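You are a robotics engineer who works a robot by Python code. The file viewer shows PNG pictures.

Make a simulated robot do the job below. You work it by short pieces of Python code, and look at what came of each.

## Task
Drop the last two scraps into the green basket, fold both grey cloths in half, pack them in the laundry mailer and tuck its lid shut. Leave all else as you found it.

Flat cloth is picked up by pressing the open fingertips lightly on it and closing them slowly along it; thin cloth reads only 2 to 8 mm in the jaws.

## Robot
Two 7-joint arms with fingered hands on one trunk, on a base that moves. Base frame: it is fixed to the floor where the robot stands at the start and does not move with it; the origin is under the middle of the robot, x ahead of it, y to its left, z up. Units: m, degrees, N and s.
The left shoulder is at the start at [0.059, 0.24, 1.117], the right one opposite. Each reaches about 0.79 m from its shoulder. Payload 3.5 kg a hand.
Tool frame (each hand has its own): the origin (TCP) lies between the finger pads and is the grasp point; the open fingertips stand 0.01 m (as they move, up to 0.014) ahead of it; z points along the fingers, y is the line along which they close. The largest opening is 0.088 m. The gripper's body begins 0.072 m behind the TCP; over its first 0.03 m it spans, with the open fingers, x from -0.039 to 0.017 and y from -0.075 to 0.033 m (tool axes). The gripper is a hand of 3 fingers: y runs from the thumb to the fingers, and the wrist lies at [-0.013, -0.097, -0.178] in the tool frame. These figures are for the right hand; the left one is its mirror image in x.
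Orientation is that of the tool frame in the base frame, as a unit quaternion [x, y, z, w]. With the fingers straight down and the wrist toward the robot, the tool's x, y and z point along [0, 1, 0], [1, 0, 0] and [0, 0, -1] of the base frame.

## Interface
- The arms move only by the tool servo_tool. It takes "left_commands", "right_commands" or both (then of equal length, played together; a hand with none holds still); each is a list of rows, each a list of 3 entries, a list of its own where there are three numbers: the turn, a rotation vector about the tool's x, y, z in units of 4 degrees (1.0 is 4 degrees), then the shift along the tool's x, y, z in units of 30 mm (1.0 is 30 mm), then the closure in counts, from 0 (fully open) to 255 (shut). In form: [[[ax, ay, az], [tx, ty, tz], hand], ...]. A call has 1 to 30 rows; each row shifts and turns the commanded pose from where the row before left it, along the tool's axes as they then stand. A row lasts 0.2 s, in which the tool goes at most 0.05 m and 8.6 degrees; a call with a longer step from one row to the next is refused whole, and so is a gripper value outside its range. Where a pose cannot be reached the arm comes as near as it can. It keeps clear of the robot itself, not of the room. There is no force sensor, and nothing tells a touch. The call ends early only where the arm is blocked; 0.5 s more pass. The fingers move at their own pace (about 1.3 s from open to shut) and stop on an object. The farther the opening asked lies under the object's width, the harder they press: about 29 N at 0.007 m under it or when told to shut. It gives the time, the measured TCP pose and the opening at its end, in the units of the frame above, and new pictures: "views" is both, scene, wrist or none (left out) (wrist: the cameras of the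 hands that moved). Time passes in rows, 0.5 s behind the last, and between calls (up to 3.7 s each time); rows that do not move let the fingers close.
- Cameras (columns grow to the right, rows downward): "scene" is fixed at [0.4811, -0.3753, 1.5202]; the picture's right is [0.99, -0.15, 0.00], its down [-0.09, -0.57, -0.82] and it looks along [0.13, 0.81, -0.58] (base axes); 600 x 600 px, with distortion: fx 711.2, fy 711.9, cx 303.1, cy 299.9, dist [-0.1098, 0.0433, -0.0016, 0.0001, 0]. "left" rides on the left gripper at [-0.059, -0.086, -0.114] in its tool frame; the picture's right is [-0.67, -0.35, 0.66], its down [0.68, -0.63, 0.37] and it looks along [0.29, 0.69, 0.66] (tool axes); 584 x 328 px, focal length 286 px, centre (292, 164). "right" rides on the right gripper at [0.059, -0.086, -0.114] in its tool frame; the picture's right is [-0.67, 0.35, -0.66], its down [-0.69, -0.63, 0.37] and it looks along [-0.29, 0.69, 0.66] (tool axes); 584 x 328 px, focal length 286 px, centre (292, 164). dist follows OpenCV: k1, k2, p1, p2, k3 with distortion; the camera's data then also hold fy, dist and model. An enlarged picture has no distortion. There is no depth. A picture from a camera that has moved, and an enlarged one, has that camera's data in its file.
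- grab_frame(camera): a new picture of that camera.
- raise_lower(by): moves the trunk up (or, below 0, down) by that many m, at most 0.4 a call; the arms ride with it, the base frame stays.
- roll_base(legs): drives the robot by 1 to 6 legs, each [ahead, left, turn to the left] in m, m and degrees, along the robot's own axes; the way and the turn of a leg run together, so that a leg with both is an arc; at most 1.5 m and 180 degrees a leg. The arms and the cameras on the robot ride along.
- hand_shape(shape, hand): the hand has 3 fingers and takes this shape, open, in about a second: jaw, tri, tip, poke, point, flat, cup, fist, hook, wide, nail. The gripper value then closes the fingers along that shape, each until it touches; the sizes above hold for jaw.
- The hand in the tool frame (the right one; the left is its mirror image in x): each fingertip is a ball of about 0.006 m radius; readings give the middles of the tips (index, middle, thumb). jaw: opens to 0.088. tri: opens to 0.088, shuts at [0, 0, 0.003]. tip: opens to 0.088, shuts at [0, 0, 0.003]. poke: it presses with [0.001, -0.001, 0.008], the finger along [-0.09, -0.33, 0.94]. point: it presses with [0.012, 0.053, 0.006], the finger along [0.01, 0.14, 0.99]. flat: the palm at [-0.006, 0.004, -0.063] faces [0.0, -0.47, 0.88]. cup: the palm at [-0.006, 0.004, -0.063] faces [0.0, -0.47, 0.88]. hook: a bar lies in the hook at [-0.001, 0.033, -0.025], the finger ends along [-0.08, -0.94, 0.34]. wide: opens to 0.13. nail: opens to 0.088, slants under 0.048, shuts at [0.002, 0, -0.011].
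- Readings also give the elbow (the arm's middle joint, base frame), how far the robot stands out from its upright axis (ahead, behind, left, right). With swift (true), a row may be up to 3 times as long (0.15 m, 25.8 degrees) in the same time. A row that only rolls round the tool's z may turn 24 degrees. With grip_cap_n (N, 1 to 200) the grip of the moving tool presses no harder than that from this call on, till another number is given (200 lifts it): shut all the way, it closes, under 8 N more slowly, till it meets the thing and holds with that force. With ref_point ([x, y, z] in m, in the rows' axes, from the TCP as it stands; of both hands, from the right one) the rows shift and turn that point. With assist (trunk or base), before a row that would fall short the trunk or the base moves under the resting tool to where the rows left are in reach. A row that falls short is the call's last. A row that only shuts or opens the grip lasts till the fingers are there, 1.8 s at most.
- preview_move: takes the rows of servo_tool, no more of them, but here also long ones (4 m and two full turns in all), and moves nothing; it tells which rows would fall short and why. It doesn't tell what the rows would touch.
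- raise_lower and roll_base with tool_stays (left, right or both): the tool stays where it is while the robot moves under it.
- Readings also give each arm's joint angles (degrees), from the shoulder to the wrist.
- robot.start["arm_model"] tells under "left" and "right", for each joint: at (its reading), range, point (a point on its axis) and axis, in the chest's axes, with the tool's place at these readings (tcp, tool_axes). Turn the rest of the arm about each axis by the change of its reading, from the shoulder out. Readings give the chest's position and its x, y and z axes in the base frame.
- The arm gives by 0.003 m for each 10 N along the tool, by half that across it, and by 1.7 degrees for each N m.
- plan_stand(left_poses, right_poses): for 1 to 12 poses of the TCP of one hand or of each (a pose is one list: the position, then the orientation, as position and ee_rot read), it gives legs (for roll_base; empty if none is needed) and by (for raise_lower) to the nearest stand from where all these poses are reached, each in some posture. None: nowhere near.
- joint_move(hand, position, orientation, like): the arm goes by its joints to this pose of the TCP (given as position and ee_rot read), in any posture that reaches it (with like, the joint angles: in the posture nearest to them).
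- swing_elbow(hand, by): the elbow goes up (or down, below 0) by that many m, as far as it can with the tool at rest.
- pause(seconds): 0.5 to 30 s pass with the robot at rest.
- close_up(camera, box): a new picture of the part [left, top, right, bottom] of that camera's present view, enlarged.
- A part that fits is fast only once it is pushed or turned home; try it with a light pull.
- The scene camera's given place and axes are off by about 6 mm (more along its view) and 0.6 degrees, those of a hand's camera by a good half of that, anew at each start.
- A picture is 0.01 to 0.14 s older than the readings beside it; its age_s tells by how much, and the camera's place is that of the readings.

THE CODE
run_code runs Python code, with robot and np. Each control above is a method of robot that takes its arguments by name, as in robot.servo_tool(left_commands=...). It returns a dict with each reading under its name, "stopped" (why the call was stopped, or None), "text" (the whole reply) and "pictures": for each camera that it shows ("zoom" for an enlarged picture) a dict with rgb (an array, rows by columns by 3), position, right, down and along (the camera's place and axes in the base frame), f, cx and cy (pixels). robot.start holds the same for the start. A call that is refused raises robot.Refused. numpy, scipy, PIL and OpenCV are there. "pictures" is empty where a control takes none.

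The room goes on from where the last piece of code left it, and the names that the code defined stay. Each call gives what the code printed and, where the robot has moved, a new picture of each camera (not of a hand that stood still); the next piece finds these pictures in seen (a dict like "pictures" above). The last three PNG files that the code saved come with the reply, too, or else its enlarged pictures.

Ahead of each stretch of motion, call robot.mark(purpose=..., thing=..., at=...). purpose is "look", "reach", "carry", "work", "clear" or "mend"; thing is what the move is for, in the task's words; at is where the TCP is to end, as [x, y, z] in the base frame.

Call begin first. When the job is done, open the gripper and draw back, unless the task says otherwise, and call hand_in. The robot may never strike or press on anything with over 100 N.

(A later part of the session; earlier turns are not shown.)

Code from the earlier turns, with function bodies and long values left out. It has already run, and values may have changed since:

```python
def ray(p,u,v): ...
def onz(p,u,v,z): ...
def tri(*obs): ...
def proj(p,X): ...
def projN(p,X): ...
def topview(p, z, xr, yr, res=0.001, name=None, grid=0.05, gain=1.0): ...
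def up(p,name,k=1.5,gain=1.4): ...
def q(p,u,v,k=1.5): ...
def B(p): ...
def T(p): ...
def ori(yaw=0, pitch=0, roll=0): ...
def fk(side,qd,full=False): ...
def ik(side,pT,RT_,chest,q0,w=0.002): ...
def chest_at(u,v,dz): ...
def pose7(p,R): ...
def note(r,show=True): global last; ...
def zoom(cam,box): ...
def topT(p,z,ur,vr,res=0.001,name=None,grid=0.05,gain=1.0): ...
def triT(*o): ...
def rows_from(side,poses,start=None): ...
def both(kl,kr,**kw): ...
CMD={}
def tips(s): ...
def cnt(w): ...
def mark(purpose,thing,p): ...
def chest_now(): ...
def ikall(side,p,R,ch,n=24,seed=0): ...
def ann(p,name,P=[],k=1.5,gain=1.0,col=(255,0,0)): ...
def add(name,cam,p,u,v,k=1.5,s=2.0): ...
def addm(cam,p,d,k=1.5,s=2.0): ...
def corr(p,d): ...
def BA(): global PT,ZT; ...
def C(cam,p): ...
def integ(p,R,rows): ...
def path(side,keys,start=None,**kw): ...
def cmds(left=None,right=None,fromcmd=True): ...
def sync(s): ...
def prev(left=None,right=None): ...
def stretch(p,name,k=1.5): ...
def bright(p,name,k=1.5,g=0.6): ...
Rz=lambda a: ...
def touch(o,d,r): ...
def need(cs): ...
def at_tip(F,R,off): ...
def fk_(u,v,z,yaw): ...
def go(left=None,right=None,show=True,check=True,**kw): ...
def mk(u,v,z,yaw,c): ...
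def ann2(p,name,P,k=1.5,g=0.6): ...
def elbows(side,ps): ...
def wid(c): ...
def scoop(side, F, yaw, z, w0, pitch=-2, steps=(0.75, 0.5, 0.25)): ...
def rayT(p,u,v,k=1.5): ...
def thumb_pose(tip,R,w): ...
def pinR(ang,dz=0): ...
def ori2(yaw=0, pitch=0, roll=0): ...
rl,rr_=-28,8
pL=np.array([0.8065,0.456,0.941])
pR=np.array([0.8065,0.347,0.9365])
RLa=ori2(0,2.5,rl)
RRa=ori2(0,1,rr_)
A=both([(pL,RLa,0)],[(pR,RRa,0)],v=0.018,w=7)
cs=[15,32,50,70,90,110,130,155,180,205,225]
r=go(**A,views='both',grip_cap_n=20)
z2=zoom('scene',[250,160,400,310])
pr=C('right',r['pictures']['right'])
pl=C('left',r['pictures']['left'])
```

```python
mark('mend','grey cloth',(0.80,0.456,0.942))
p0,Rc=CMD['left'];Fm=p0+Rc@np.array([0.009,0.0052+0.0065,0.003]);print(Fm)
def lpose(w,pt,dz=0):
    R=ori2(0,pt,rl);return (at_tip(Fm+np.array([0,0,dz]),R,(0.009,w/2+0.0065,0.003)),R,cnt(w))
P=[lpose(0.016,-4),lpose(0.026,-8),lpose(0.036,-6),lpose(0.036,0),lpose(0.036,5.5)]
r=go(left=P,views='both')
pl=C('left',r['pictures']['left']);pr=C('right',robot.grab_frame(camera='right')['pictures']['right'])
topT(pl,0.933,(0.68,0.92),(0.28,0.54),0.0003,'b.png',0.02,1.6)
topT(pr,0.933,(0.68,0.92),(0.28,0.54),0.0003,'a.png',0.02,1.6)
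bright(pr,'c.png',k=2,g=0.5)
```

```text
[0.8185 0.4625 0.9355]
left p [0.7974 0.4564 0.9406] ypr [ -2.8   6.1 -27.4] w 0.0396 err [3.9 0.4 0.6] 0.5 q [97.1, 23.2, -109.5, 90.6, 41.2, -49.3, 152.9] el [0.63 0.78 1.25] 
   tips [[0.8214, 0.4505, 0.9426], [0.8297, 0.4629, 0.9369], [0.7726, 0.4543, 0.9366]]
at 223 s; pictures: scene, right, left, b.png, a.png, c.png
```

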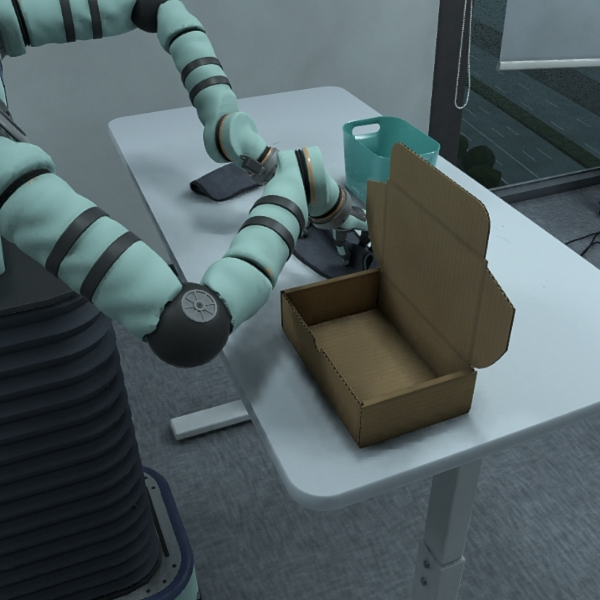

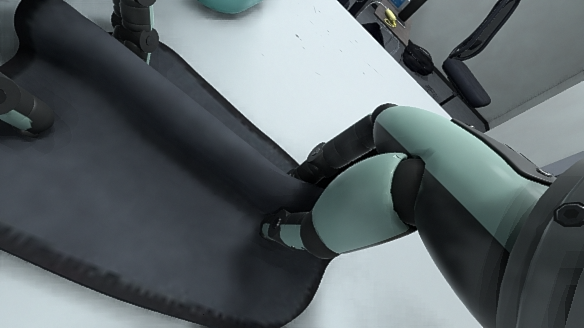

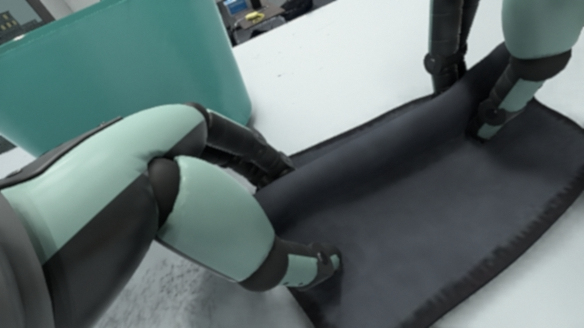

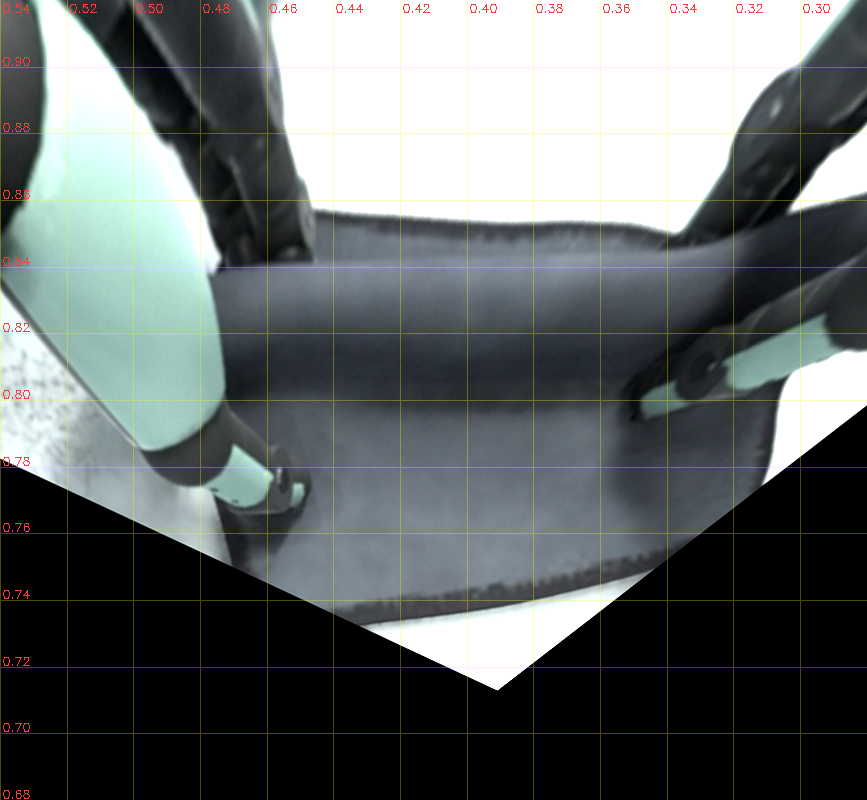

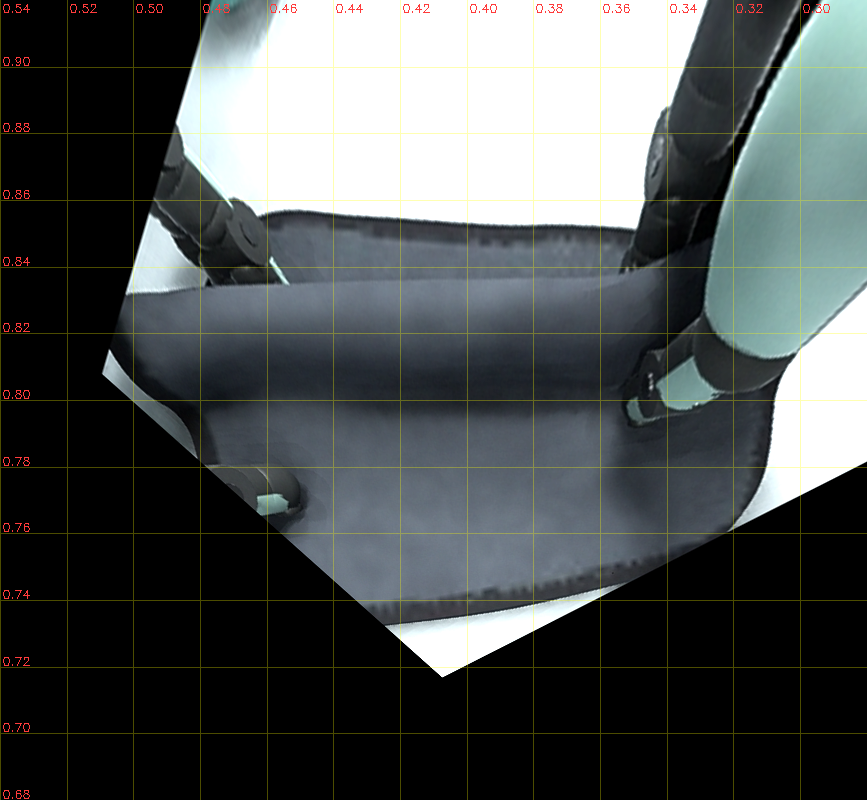

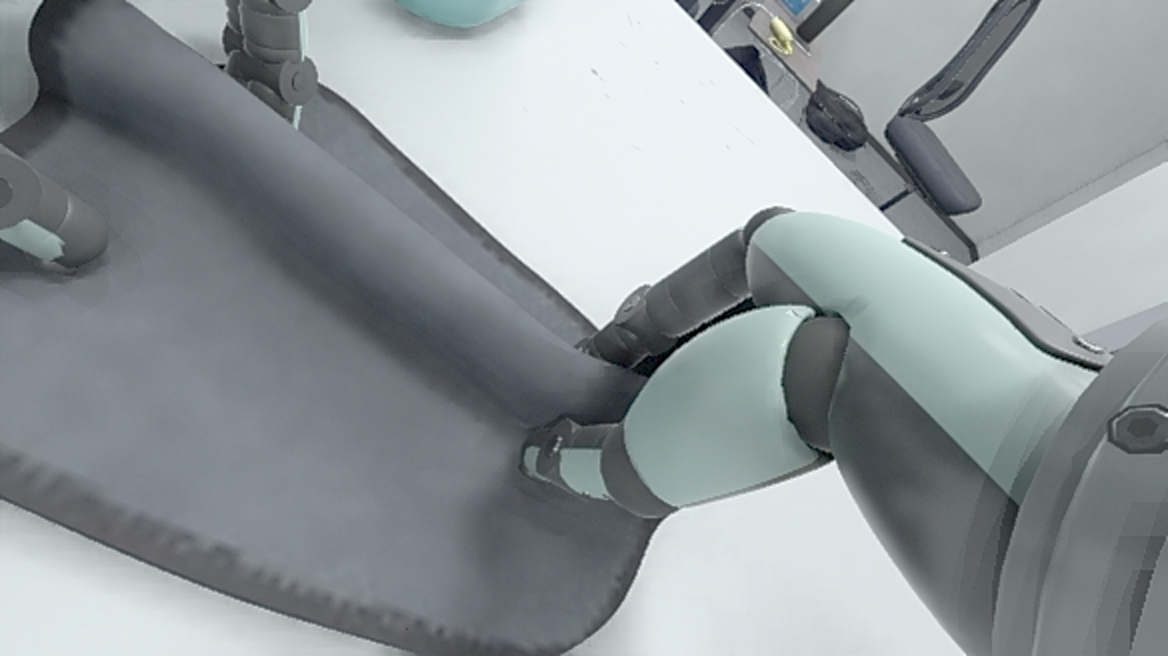

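```python
P=[lpose(0.030,6.5,-0.0005),lpose(0.024,8,-0.0005),lpose(0.018,9.5,-0.0005),lpose(0.012,10.5,-0.0005),lpose(0.006,11,0)]
P.append((P[-1][0]+np.array([-0.003,0,0.001]),ori2(0,9,rl),255))
pRr,RR_=CMD['right']
Q=[(pRr,RR_,225)]*4+[(pRr,RR_,240),(pRr+np.array([0,0,0.001]),RR_,255)]
r=go(left=P,right=Q,views='both',grip_cap_n=14)
pl=C('left',r['pictures']['left']);pr=C('right',robot.grab_frame(camera='right')['pictures']['right'])
topT(pl,0.933,(0.68,0.92),(0.28,0.54),0.0003,'b.png',0.02,1.6)
topT(pr,0.933,(0.68,0.92),(0.28,0.54),0.0003,'a.png',0.02,1.6)
bright(pr,'c.png',k=2,g=0.5)
```

```text
left p [0.8079 0.4578 0.9407] ypr [ -4.7   9.9 -27.5] w 0.0124 err [ 3.1  1.8 -0.8] 0.3 q [91.6, 24.0, -104.2, 89.2, 37.4, -52.8, 149.1] el [0.63 0.79 1.22] 
   tips [[0.8188, 0.4517, 0.9421], [0.8217, 0.4647, 0.9372], [0.8049, 0.4561, 0.941]]
right p [0.806  0.3473 0.9421] ypr [-0.   0.9  8. ] w 0.0 err [-0.5  0.3  2.8] 0.2 q [38.0, 46.6, -33.6, 105.2, 60.7, -85.1, 74.7] el [0.49 0.12 1.06] 
   tips [[0.8102, 0.3532, 0.9389], [0.8091, 0.3393, 0.9368], [0.7951, 0.348, 0.9381]]
at 225 s; pictures: scene, left, b.png, a.png, c.png
```

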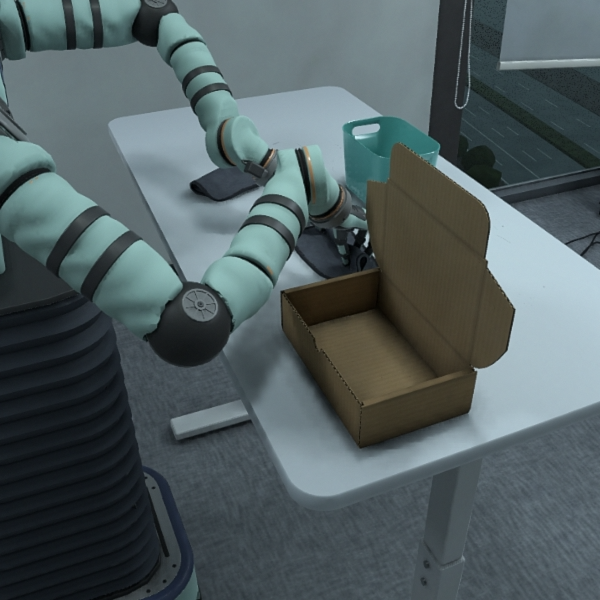

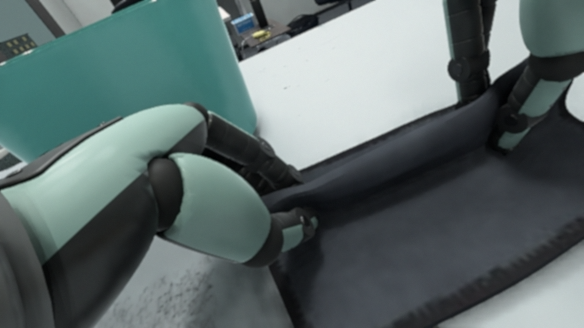

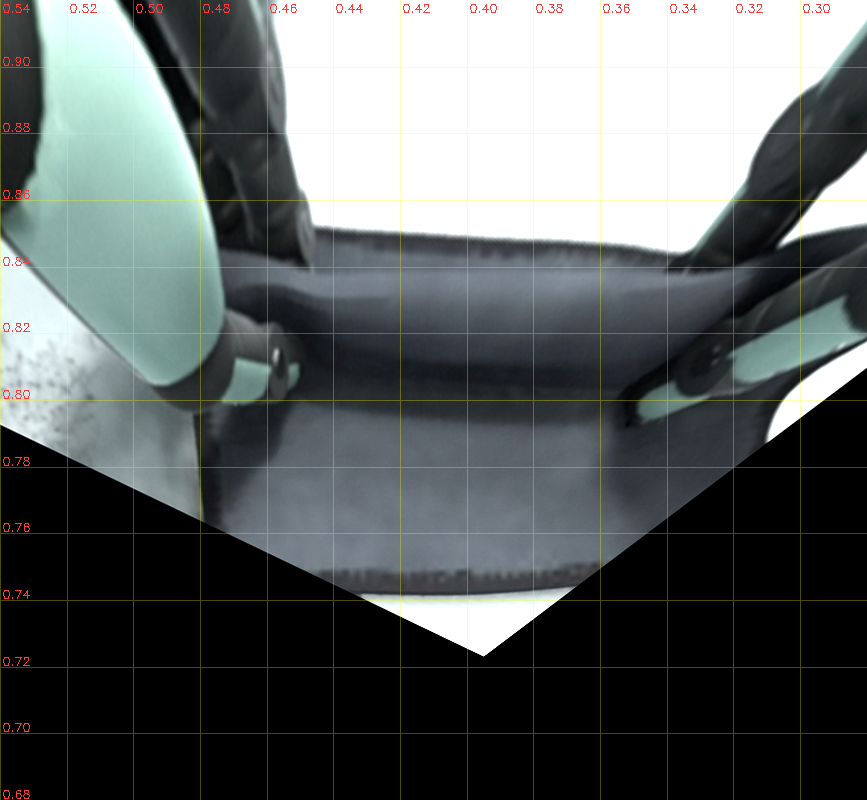

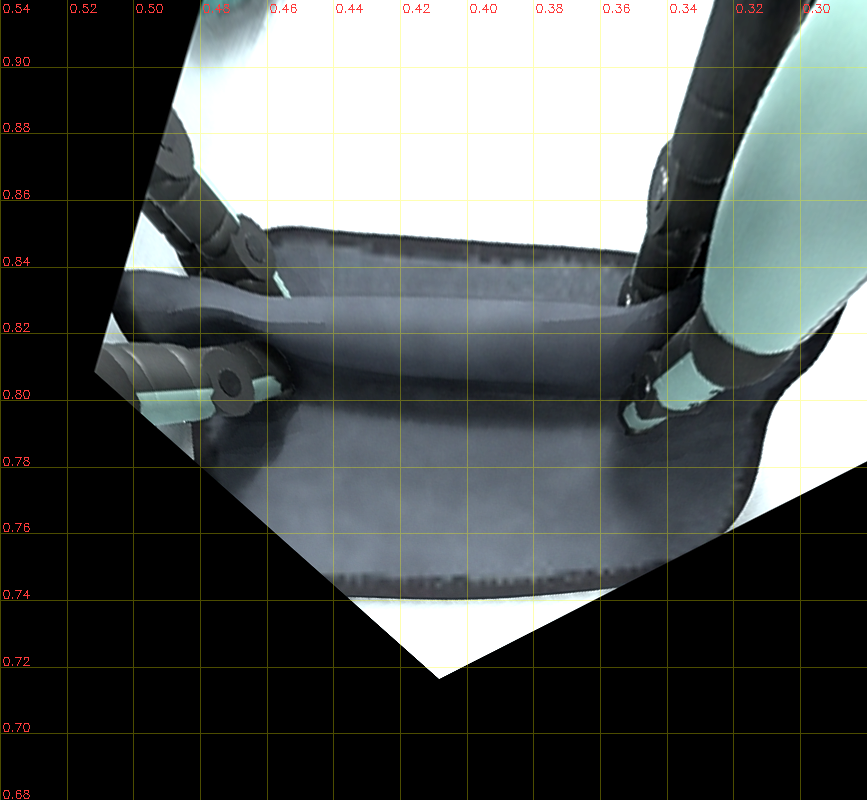

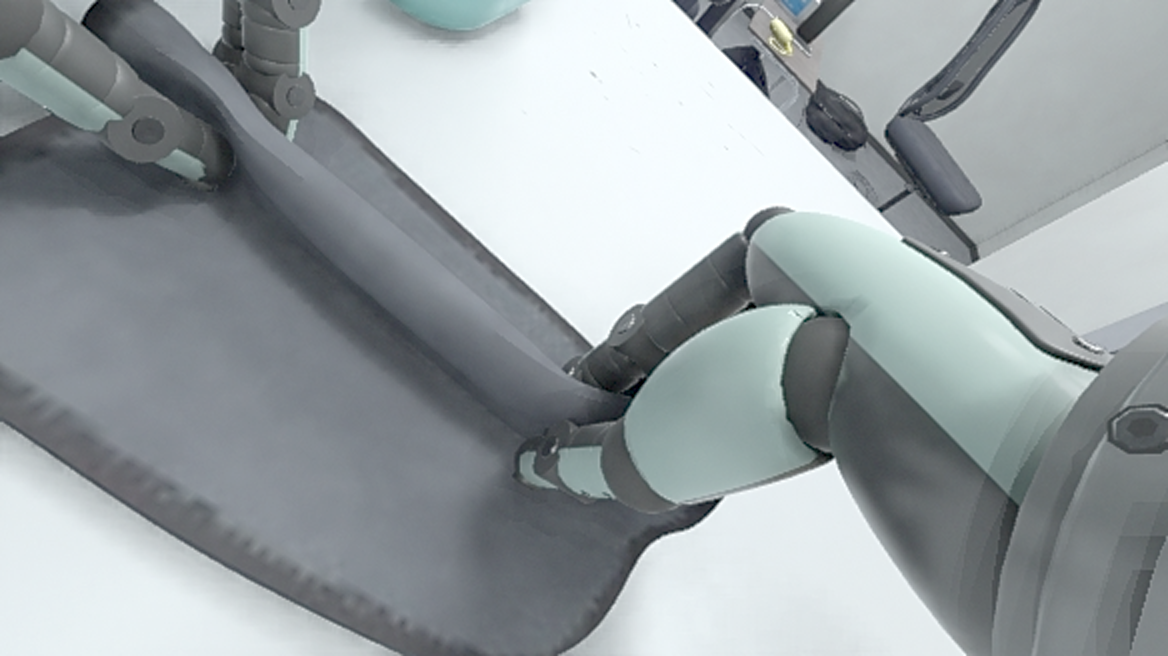

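```python
mark('work','grey cloth',(0.825,0.40,1.035))
pLc,_=CMD['left'];pRc,_=CMD['right']
KL=[((0.806,0.456,0.96),ori2(0,9,rl),255),((0.808,0.456,1.005),ori2(0,18,rl),255),((0.825,0.456,1.035),ori2(0,46,rl),255)]
KR=[((0.8065,0.347,0.958),ori2(0,4,rr_),255),((0.809,0.347,1.003),ori2(0,16,rr_),255),((0.826,0.347,1.033),ori2(0,46,rr_),255)]
r=go(**both(KL,KR,v=0.016,w=6),views='both',grip_cap_n=10)
bright(r['pictures']['right'],'a.png',k=2,g=0.45)
bright(r['pictures']['left'],'b.png',k=2,g=0.45)
z2=zoom('scene',[250,140,400,290]);bright(z2,'c.png',g=0.5)
```

```text
left p [0.8287 0.4561 1.0333] ypr [-20.8  49.3 -19.1] w 0.009 err [ 3.7  0.1 -1.7] 0.3 q [78.9, 26.4, -90.5, 97.3, 4.3, -80.1, 150.0] el [0.62 0.82 1.17] 
   tips [[0.8368, 0.4489, 1.0401], [0.8413, 0.4628, 1.0375], [0.8261, 0.4545, 1.0318]]
right p [0.8258 0.3467 1.0341] ypr [ 5.8 46.1  5.6] w 0.0 err [-0.2 -0.3  1.1] 0.2 q [22.5, 44.1, -27.2, 119.6, 2.3, -55.5, 79.2] el [0.43 0.12 1.02] 
   tips [[0.829, 0.3492, 1.0345], [0.8299, 0.3377, 1.0322], [0.8224, 0.3464, 1.0244]]
at 228 s; pictures: scene, right, left, a.png, b.png, c.png
```

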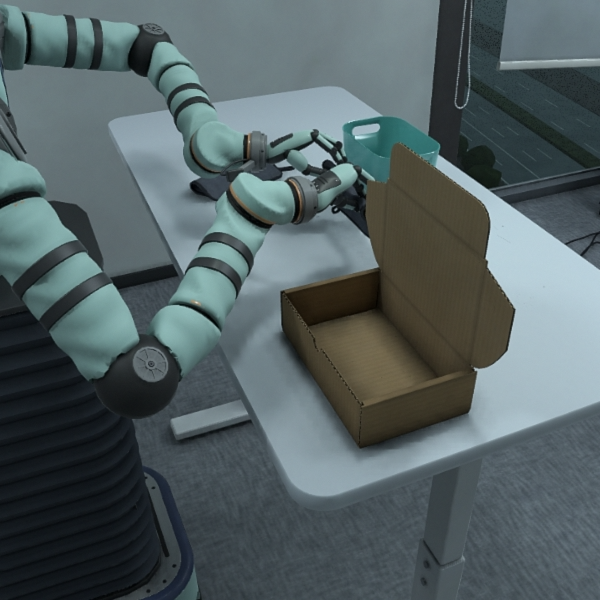

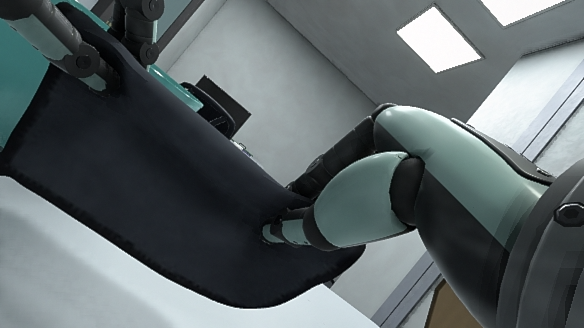

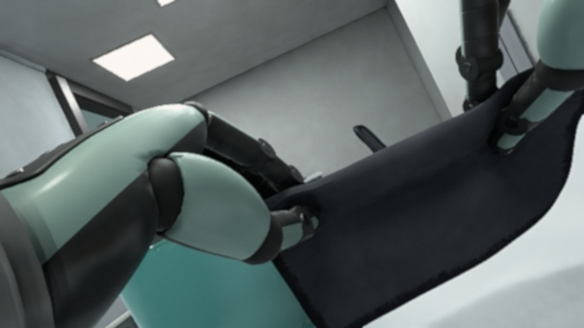

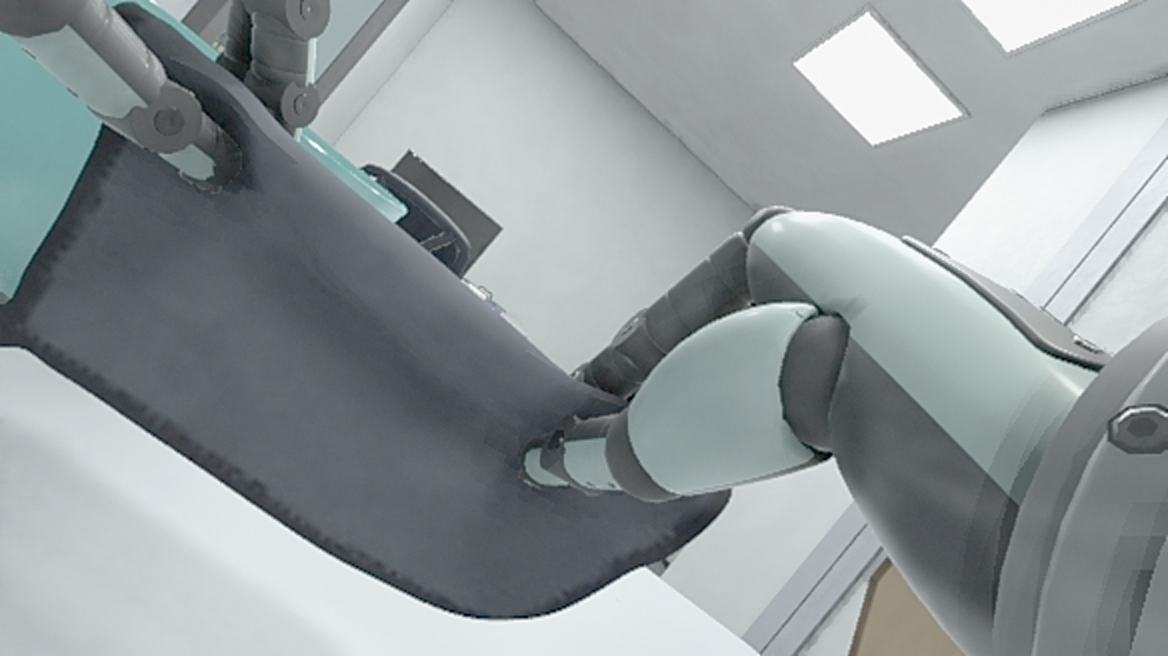

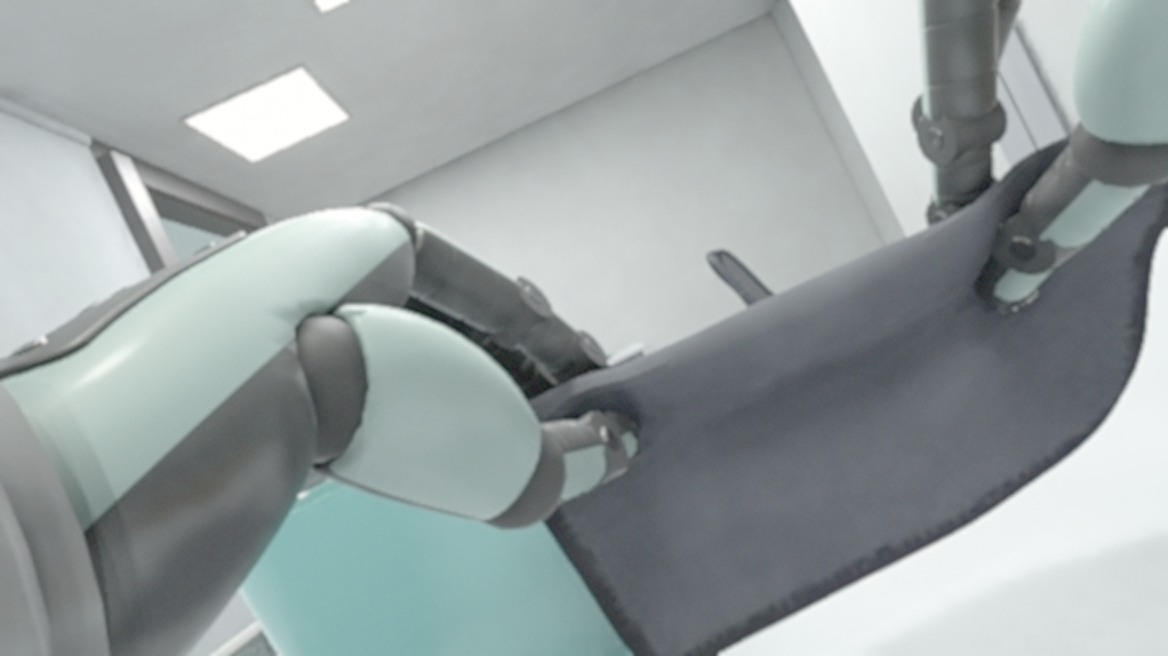

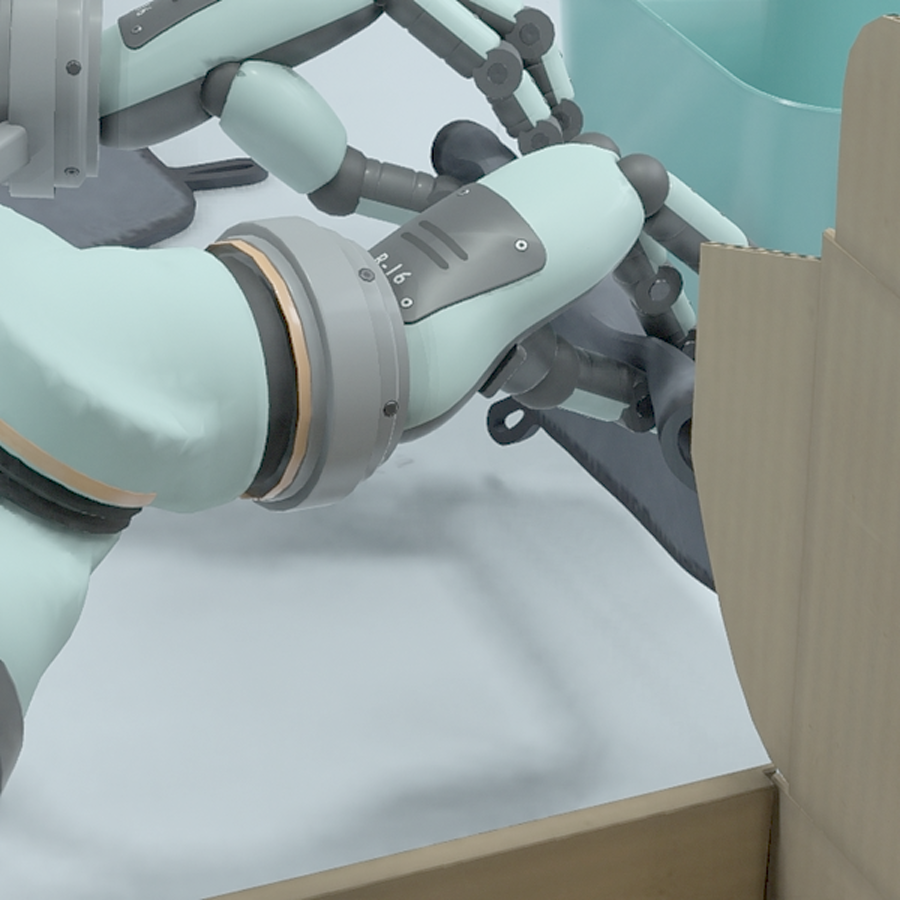

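```python
pr=C('right',r['pictures']['right']);pl=C('left',r['pictures']['left']);ps=C('scene',z2)
print('corner',triT(q(pr,20,328,2),q(ps,540,412)))
print('rightcorner',triT(q(pr,500,618,2),q(pl,1108,420,2)))
# hem line from two planes
def plane(p,a,b,k=2):
    o,e1=rayT(p,*a,k);_,e2=rayT(p,*b,k);n=np.cross(e1,e2);return o,n/np.linalg.norm(n)
o1,n1=plane(pr,(60,372),(400,590));o2,n2=plane(ps,(570,452),(690,572),1.5)
for v in (0.36,0.40,0.46):
    M=np.array([n1[[0,2]],n2[[0,2]]]);b=np.array([n1@o1-n1[1]*v,n2@o2-n2[1]*v]);print(v,np.linalg.solve(M,b).round(3))
o,e=rayT(ps,500,440)
for v in (0.47,0.48,0.49,0.50): print((o+e*(v-o[1])/e[1]).round(3))
```

```text
corner (array([0.8438, 0.471 , 0.9629]), [0.0006, 0.0006])
rightcorner (array([0.8478, 0.3183, 0.968 ]), [0.0014, 0.0014])
0.36 [0.839 0.964]
0.4 [0.841 0.962]
0.46 [0.843 0.96 ]
[0.831 0.47  0.957]
[0.836 0.48  0.951]
[0.841 0.49  0.945]
[0.845 0.5   0.939]
at 228 s; pictures: none, as the robot has not moved
```

```python
mark('work','grey cloth',(0.745,0.40,0.949))
def kk(u,z,pt,c,du=0,dzl=-0.002): return ((u-0.003+du,0.456,z+dzl),ori2(0,pt,rl),c),((u,0.347,z),ori2(0,pt,rr_),c)
ks=[kk(0.82,1.008,48,255,dzl=0.002),kk(0.785,0.982,46,255,dzl=0),kk(0.757,0.960,42,255),kk(0.745,0.9495,39,255)]
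A=both([k[0] for k in ks],[k[1] for k in ks],v=0.017,w=6)
for k in [kk(0.742,0.951,39,cnt(.014)),kk(0.733,0.955,38,cnt(.028)),kk(0.718,0.959,37,cnt(.042)),kk(0.70,0.962,35,cnt(.05)),kk(0.688,0.972,30,cnt(.06)),kk(0.688,0.99,23,cnt(.068)),kk(0.695,1.005,16,cnt(.072))]:
    A['left'].append(k[0]);A['right'].append(k[1])
r=go(**A,views='both')
pl=C('left',r['pictures']['left']);pr=C('right',r['pictures']['right'])
topT(pl,0.935,(0.66,0.88),(0.28,0.54),0.0003,'b.png',0.02,1.6)
topT(pr,0.935,(0.66,0.88),(0.28,0.54),0.0003,'a.png',0.02,1.6)
z2=zoom('scene',[230,160,400,330]);bright(z2,'c.png',g=0.5)
```

```text
left p [0.6952 0.4545 0.9991] ypr [ -7.9  17.5 -26.6] w 0.0696 err [ 3.2 -1.5 -3.9] 0.5 q [64.3, 24.7, -73.3, 118.5, 37.7, -98.8, 139.1] el [0.59 0.83 1.1 ] 
   tips [[0.7336, 0.4475, 1.0085], [0.7354, 0.4604, 1.0027], [0.6568, 0.4523, 0.9856]]
right p [0.6959 0.3462 1.0059] ypr [ 2.1 16.3  7.5] w 0.0591 err [ 0.9 -0.8  0.9] 0.3 q [17.1, 48.5, -20.5, 140.8, 48.7, -97.1, 84.4] el [0.4  0.1  1.03] 
   tips [[0.7311, 0.3517, 1.0131], [0.7306, 0.3373, 1.0114], [0.6619, 0.347, 0.9927]]
at 232 s; pictures: scene, right, left, b.png, a.png, c.png
```

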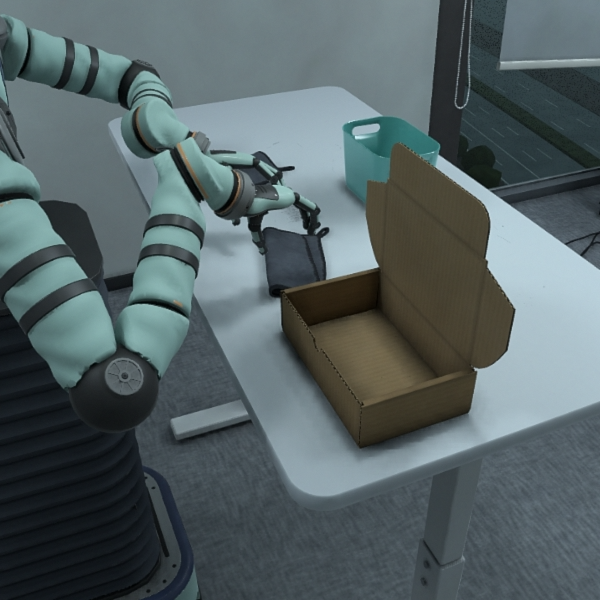

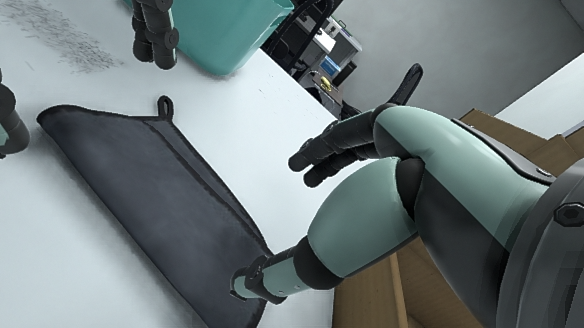

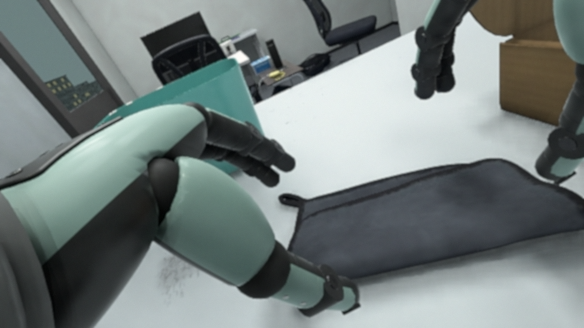

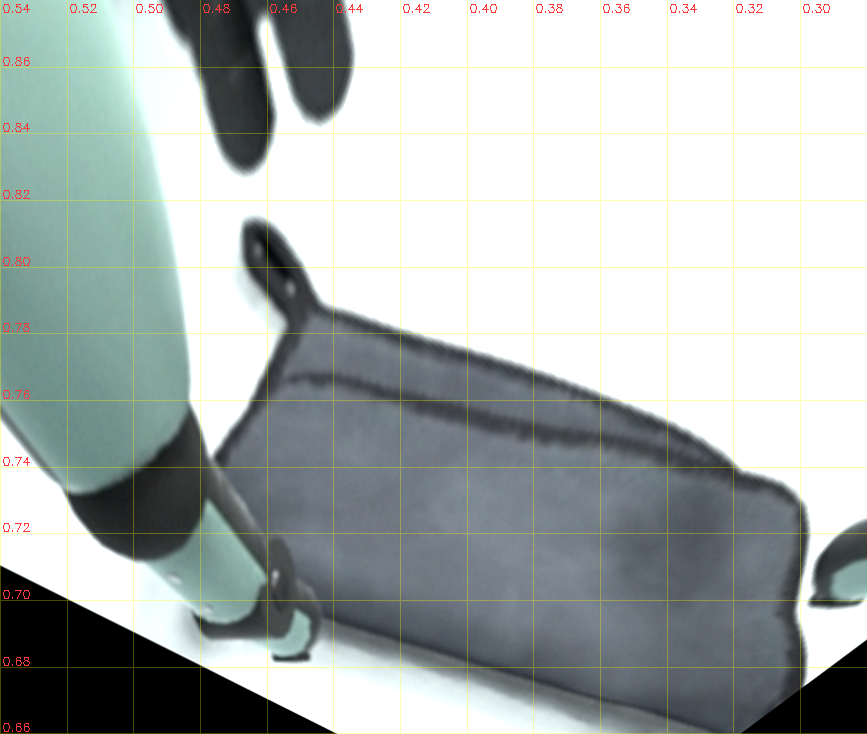

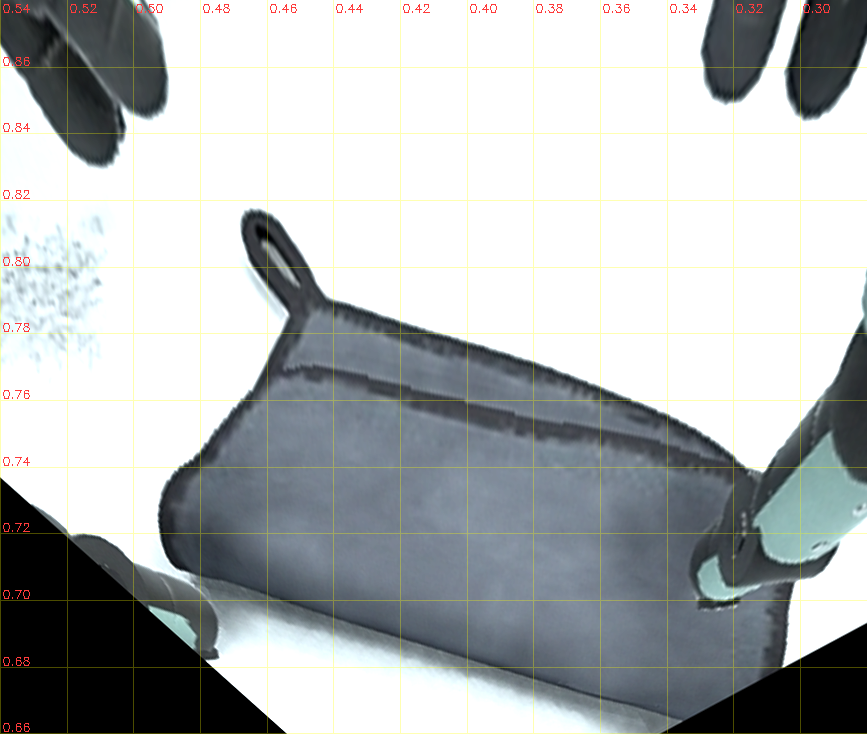

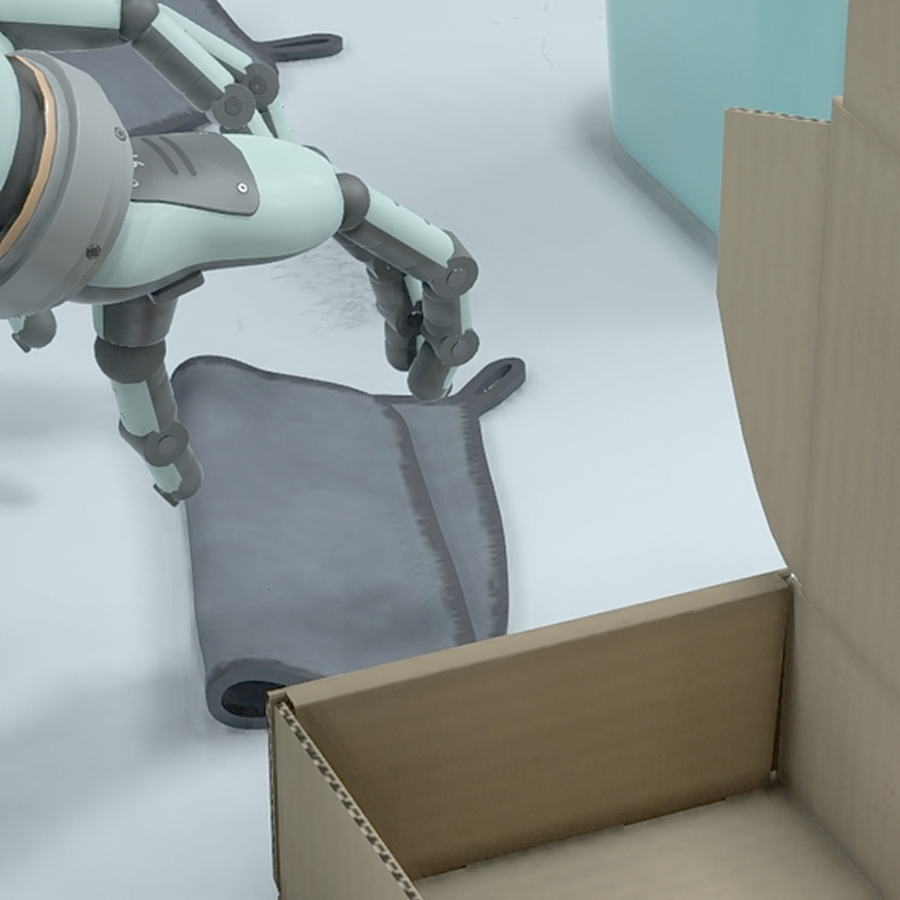

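```python
def frame(yaw):
    y=np.radians(yaw);return np.array([np.cos(y),np.sin(y),0]),np.array([-np.sin(y),np.cos(y),0])
ZERR={'left':0.002,'right':-0.0005}
def scoop2(F,yaw,w0=0.052,half=0.053,roll=17,z=0.9415,pitch=3,steps=(1,0.8,0.6,0.4,0.2,0)):
    # F: middle between the two hands' finger places
    ea,eb=frame(yaw);out={}
    for s,sg in (('left',1),('right',-1)):
        R=ori2(yaw,pitch,-sg*roll);Fs=np.array([F[0],F[1],z+ZERR[s]])+eb*sg*half
        if s=='left': Fs=Fs-np.array([0.003,0,0])
        out[s]=[(Fs-ea*(max(w0*k,0.005)/2+0.0062),R,cnt(w0*k) if k>0 else 255) for k in steps]
    return out
yw=-14.5;ea,eb=frame(yw)
F=ea*(0.5608+0.048)+eb*0.560;print(F)
S=scoop2(F,yw)
K={s:[(S[s][0][0]+np.array([0,0,0.025])-ea*0.002,S[s][0][1],S[s][0][2]),S[s][0]] for s in S}
A=both(K['left'],K['right'],v=0.018,w=6)
for s in S: A[s]+=S[s][1:]+[S[s][-1]]
print(prev(**A),len(A['left']),S['left'][0][0],S['right'][0][0])
```

```text
[0.7296 0.3897 0.    ]
True 12 [0.7087 0.4491 0.9435] [0.6852 0.3465 0.941 ]
at 232 s; pictures: scene
```

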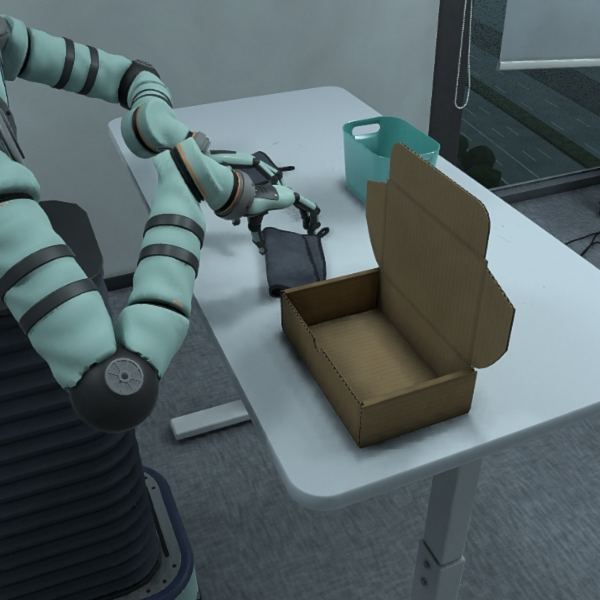

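```python
mark('reach','grey cloth',(0.72,0.39,0.942))
r=go(**A,views='both',grip_cap_n=14)
bright(r['pictures']['right'],'a.png',k=2,g=0.45)
bright(r['pictures']['left'],'b.png',k=2,g=0.45)
z2=zoom('scene',[230,180,380,330]);bright(z2,'c.png',g=0.5)
```

```text
left p [0.7343 0.4429 0.9436] ypr [-15.    3.  -16.7] w 0.0008 err [ 2.8 -0.3  0.1] 0.4 q [71.8, 23.1, -76.0, 97.8, 53.3, -75.0, 110.4] el [0.61 0.81 1.14] 
   tips [[0.7386, 0.4361, 0.9419], [0.7439, 0.4482, 0.9378], [0.7236, 0.4439, 0.9396]]
right p [0.7089 0.3404 0.9418] ypr [-13.8   3.2  17.2] w 0.0124 err [ 1.  -0.2  0.8] 0.3 q [14.8, 42.0, -20.6, 129.7, 50.2, -97.2, 93.7] el [0.39 0.12 1.  ] 
   tips [[0.7177, 0.343, 0.9418], [0.716, 0.3307, 0.9373], [0.7029, 0.3433, 0.9416]]
at 235 s; pictures: scene, right, left, a.png, b.png, c.png
```

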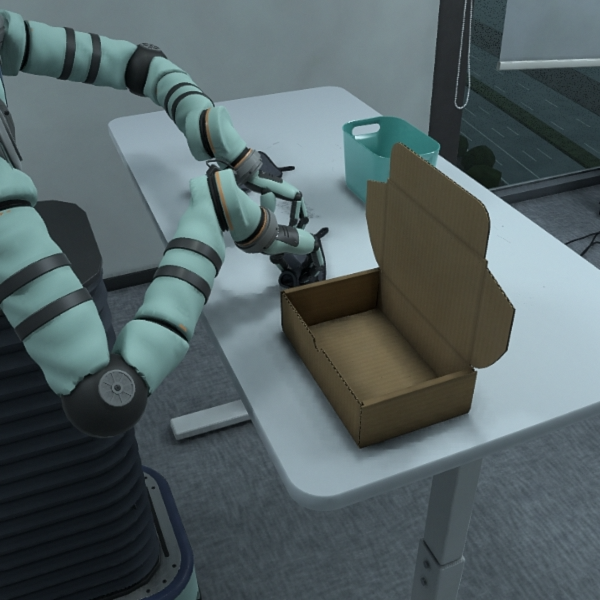

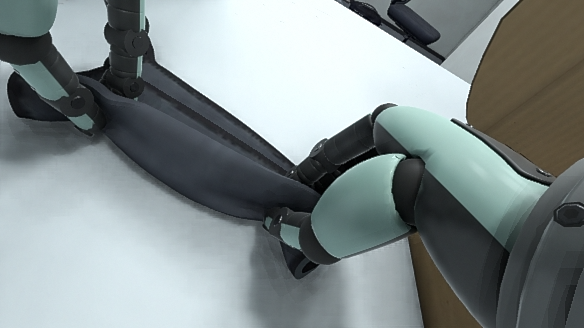

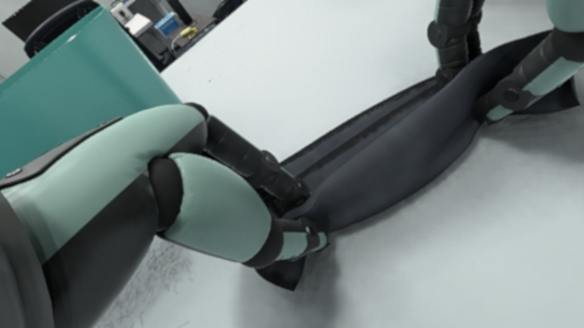

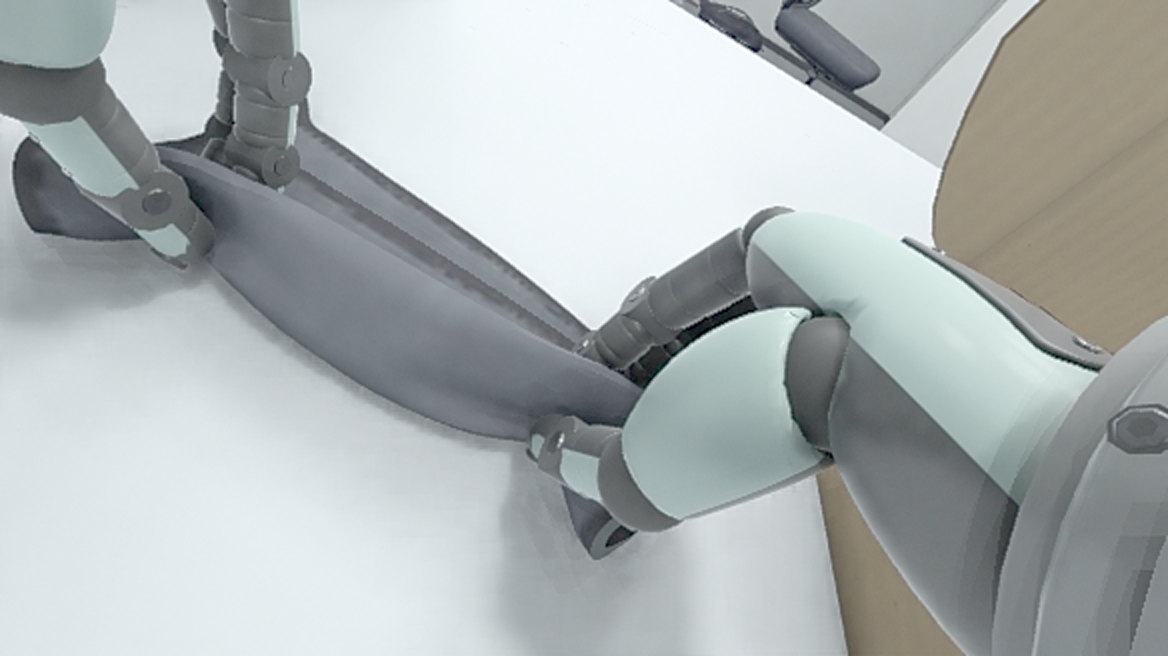

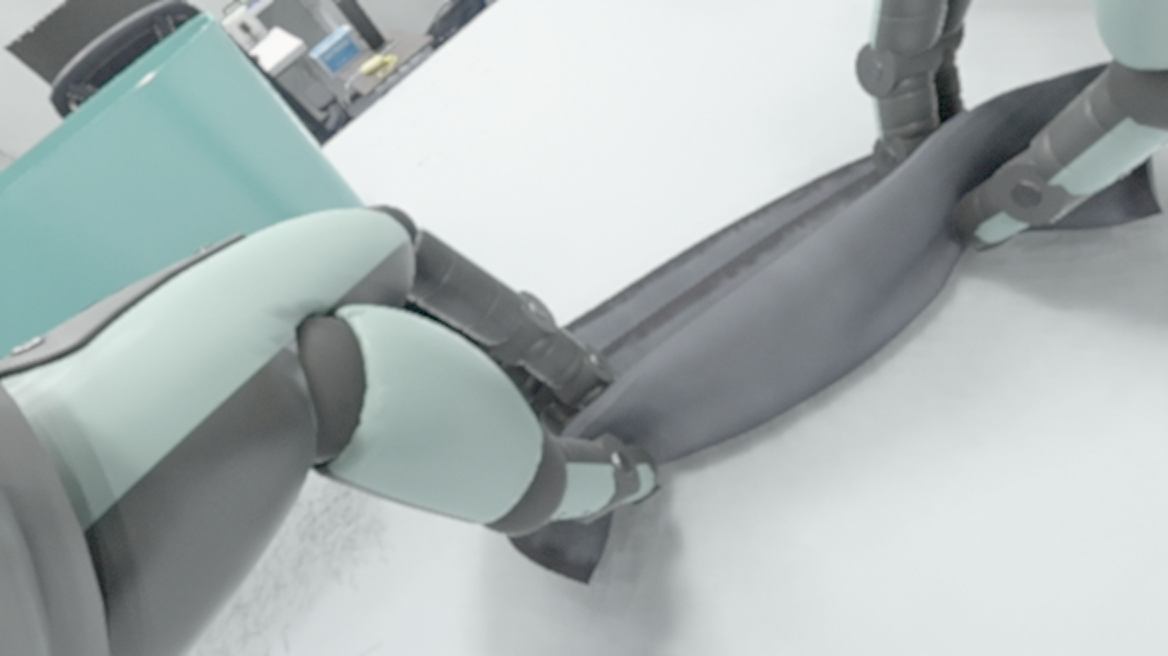

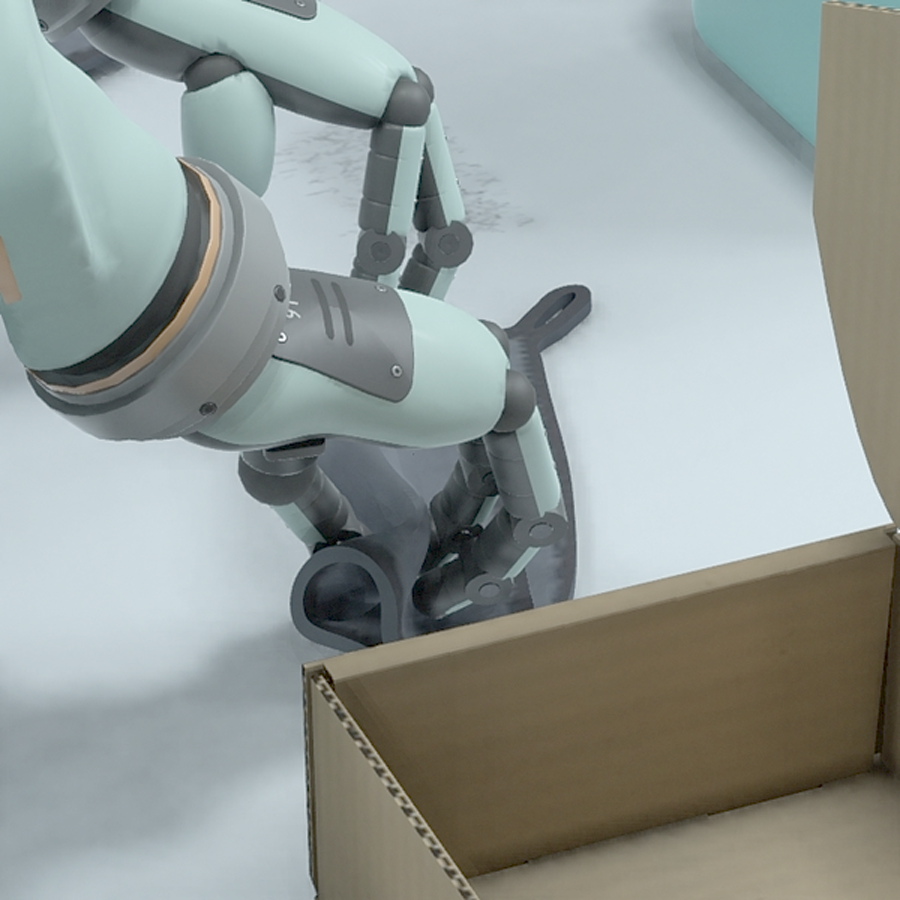

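```python
def pair(c,yaw,pitch,cl=255,half=0.053,roll=17):
    ea,eb=frame(yaw);c=np.array(c,float)
    return ((c+eb*half+np.array([-0.003,0,0.002]),ori2(yaw,pitch,-roll),cl),(c-eb*half+np.array([0,0,-0.0005]),ori2(yaw,pitch,roll),cl))
def both2(ks,**kw): return both([k[0] for k in ks],[k[1] for k in ks],**kw)
c0=(CMD['left'][0]+CMD['right'][0])/2+np.array([0.0015,0,-0.00075]);print(c0)
mark('carry','grey cloth',(0.72,0.39,1.085))
ks=[pair(c0+[0,0,0.012],yw,5),pair(c0+[0,0,0.06],-10,18),pair((0.72,0.392,1.085),0,30)]
A=both2(ks,v=0.02,w=6)
r=go(**A,views='both',grip_cap_n=10)
bright(r['pictures']['right'],'a.png',k=2,g=0.45)
bright(r['pictures']['left'],'b.png',k=2,g=0.45)
z2=zoom('scene',[230,130,380,280]);bright(z2,'c.png',g=0.5)
```

```text
[0.7212 0.3919 0.9415]
left p [0.7207 0.4462 1.0842] ypr [ -8.4  31.  -14.3] w 0.0 err [ 3.7  1.2 -2.8] 0.5 q [72.4, 17.8, -68.1, 116.1, 44.3, -120.5, 137.1] el [0.61 0.79 1.13] 
   tips [[0.7239, 0.4387, 1.0832], [0.7275, 0.4546, 1.0818], [0.7141, 0.4453, 1.0765]]
right p [0.72   0.3395 1.086 ] ypr [ 8.6 31.1 14.8] w 0.0075 err [-0.   0.5  1.5] 0.2 q [16.0, 54.3, -10.2, 142.2, 46.1, -77.3, 79.7] el [0.39 0.07 1.06] 
   tips [[0.7278, 0.3454, 1.0889], [0.7281, 0.3318, 1.0859], [0.7158, 0.3419, 1.0832]]
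at 238 s; pictures: scene, right, left, a.png, b.png, c.png
```

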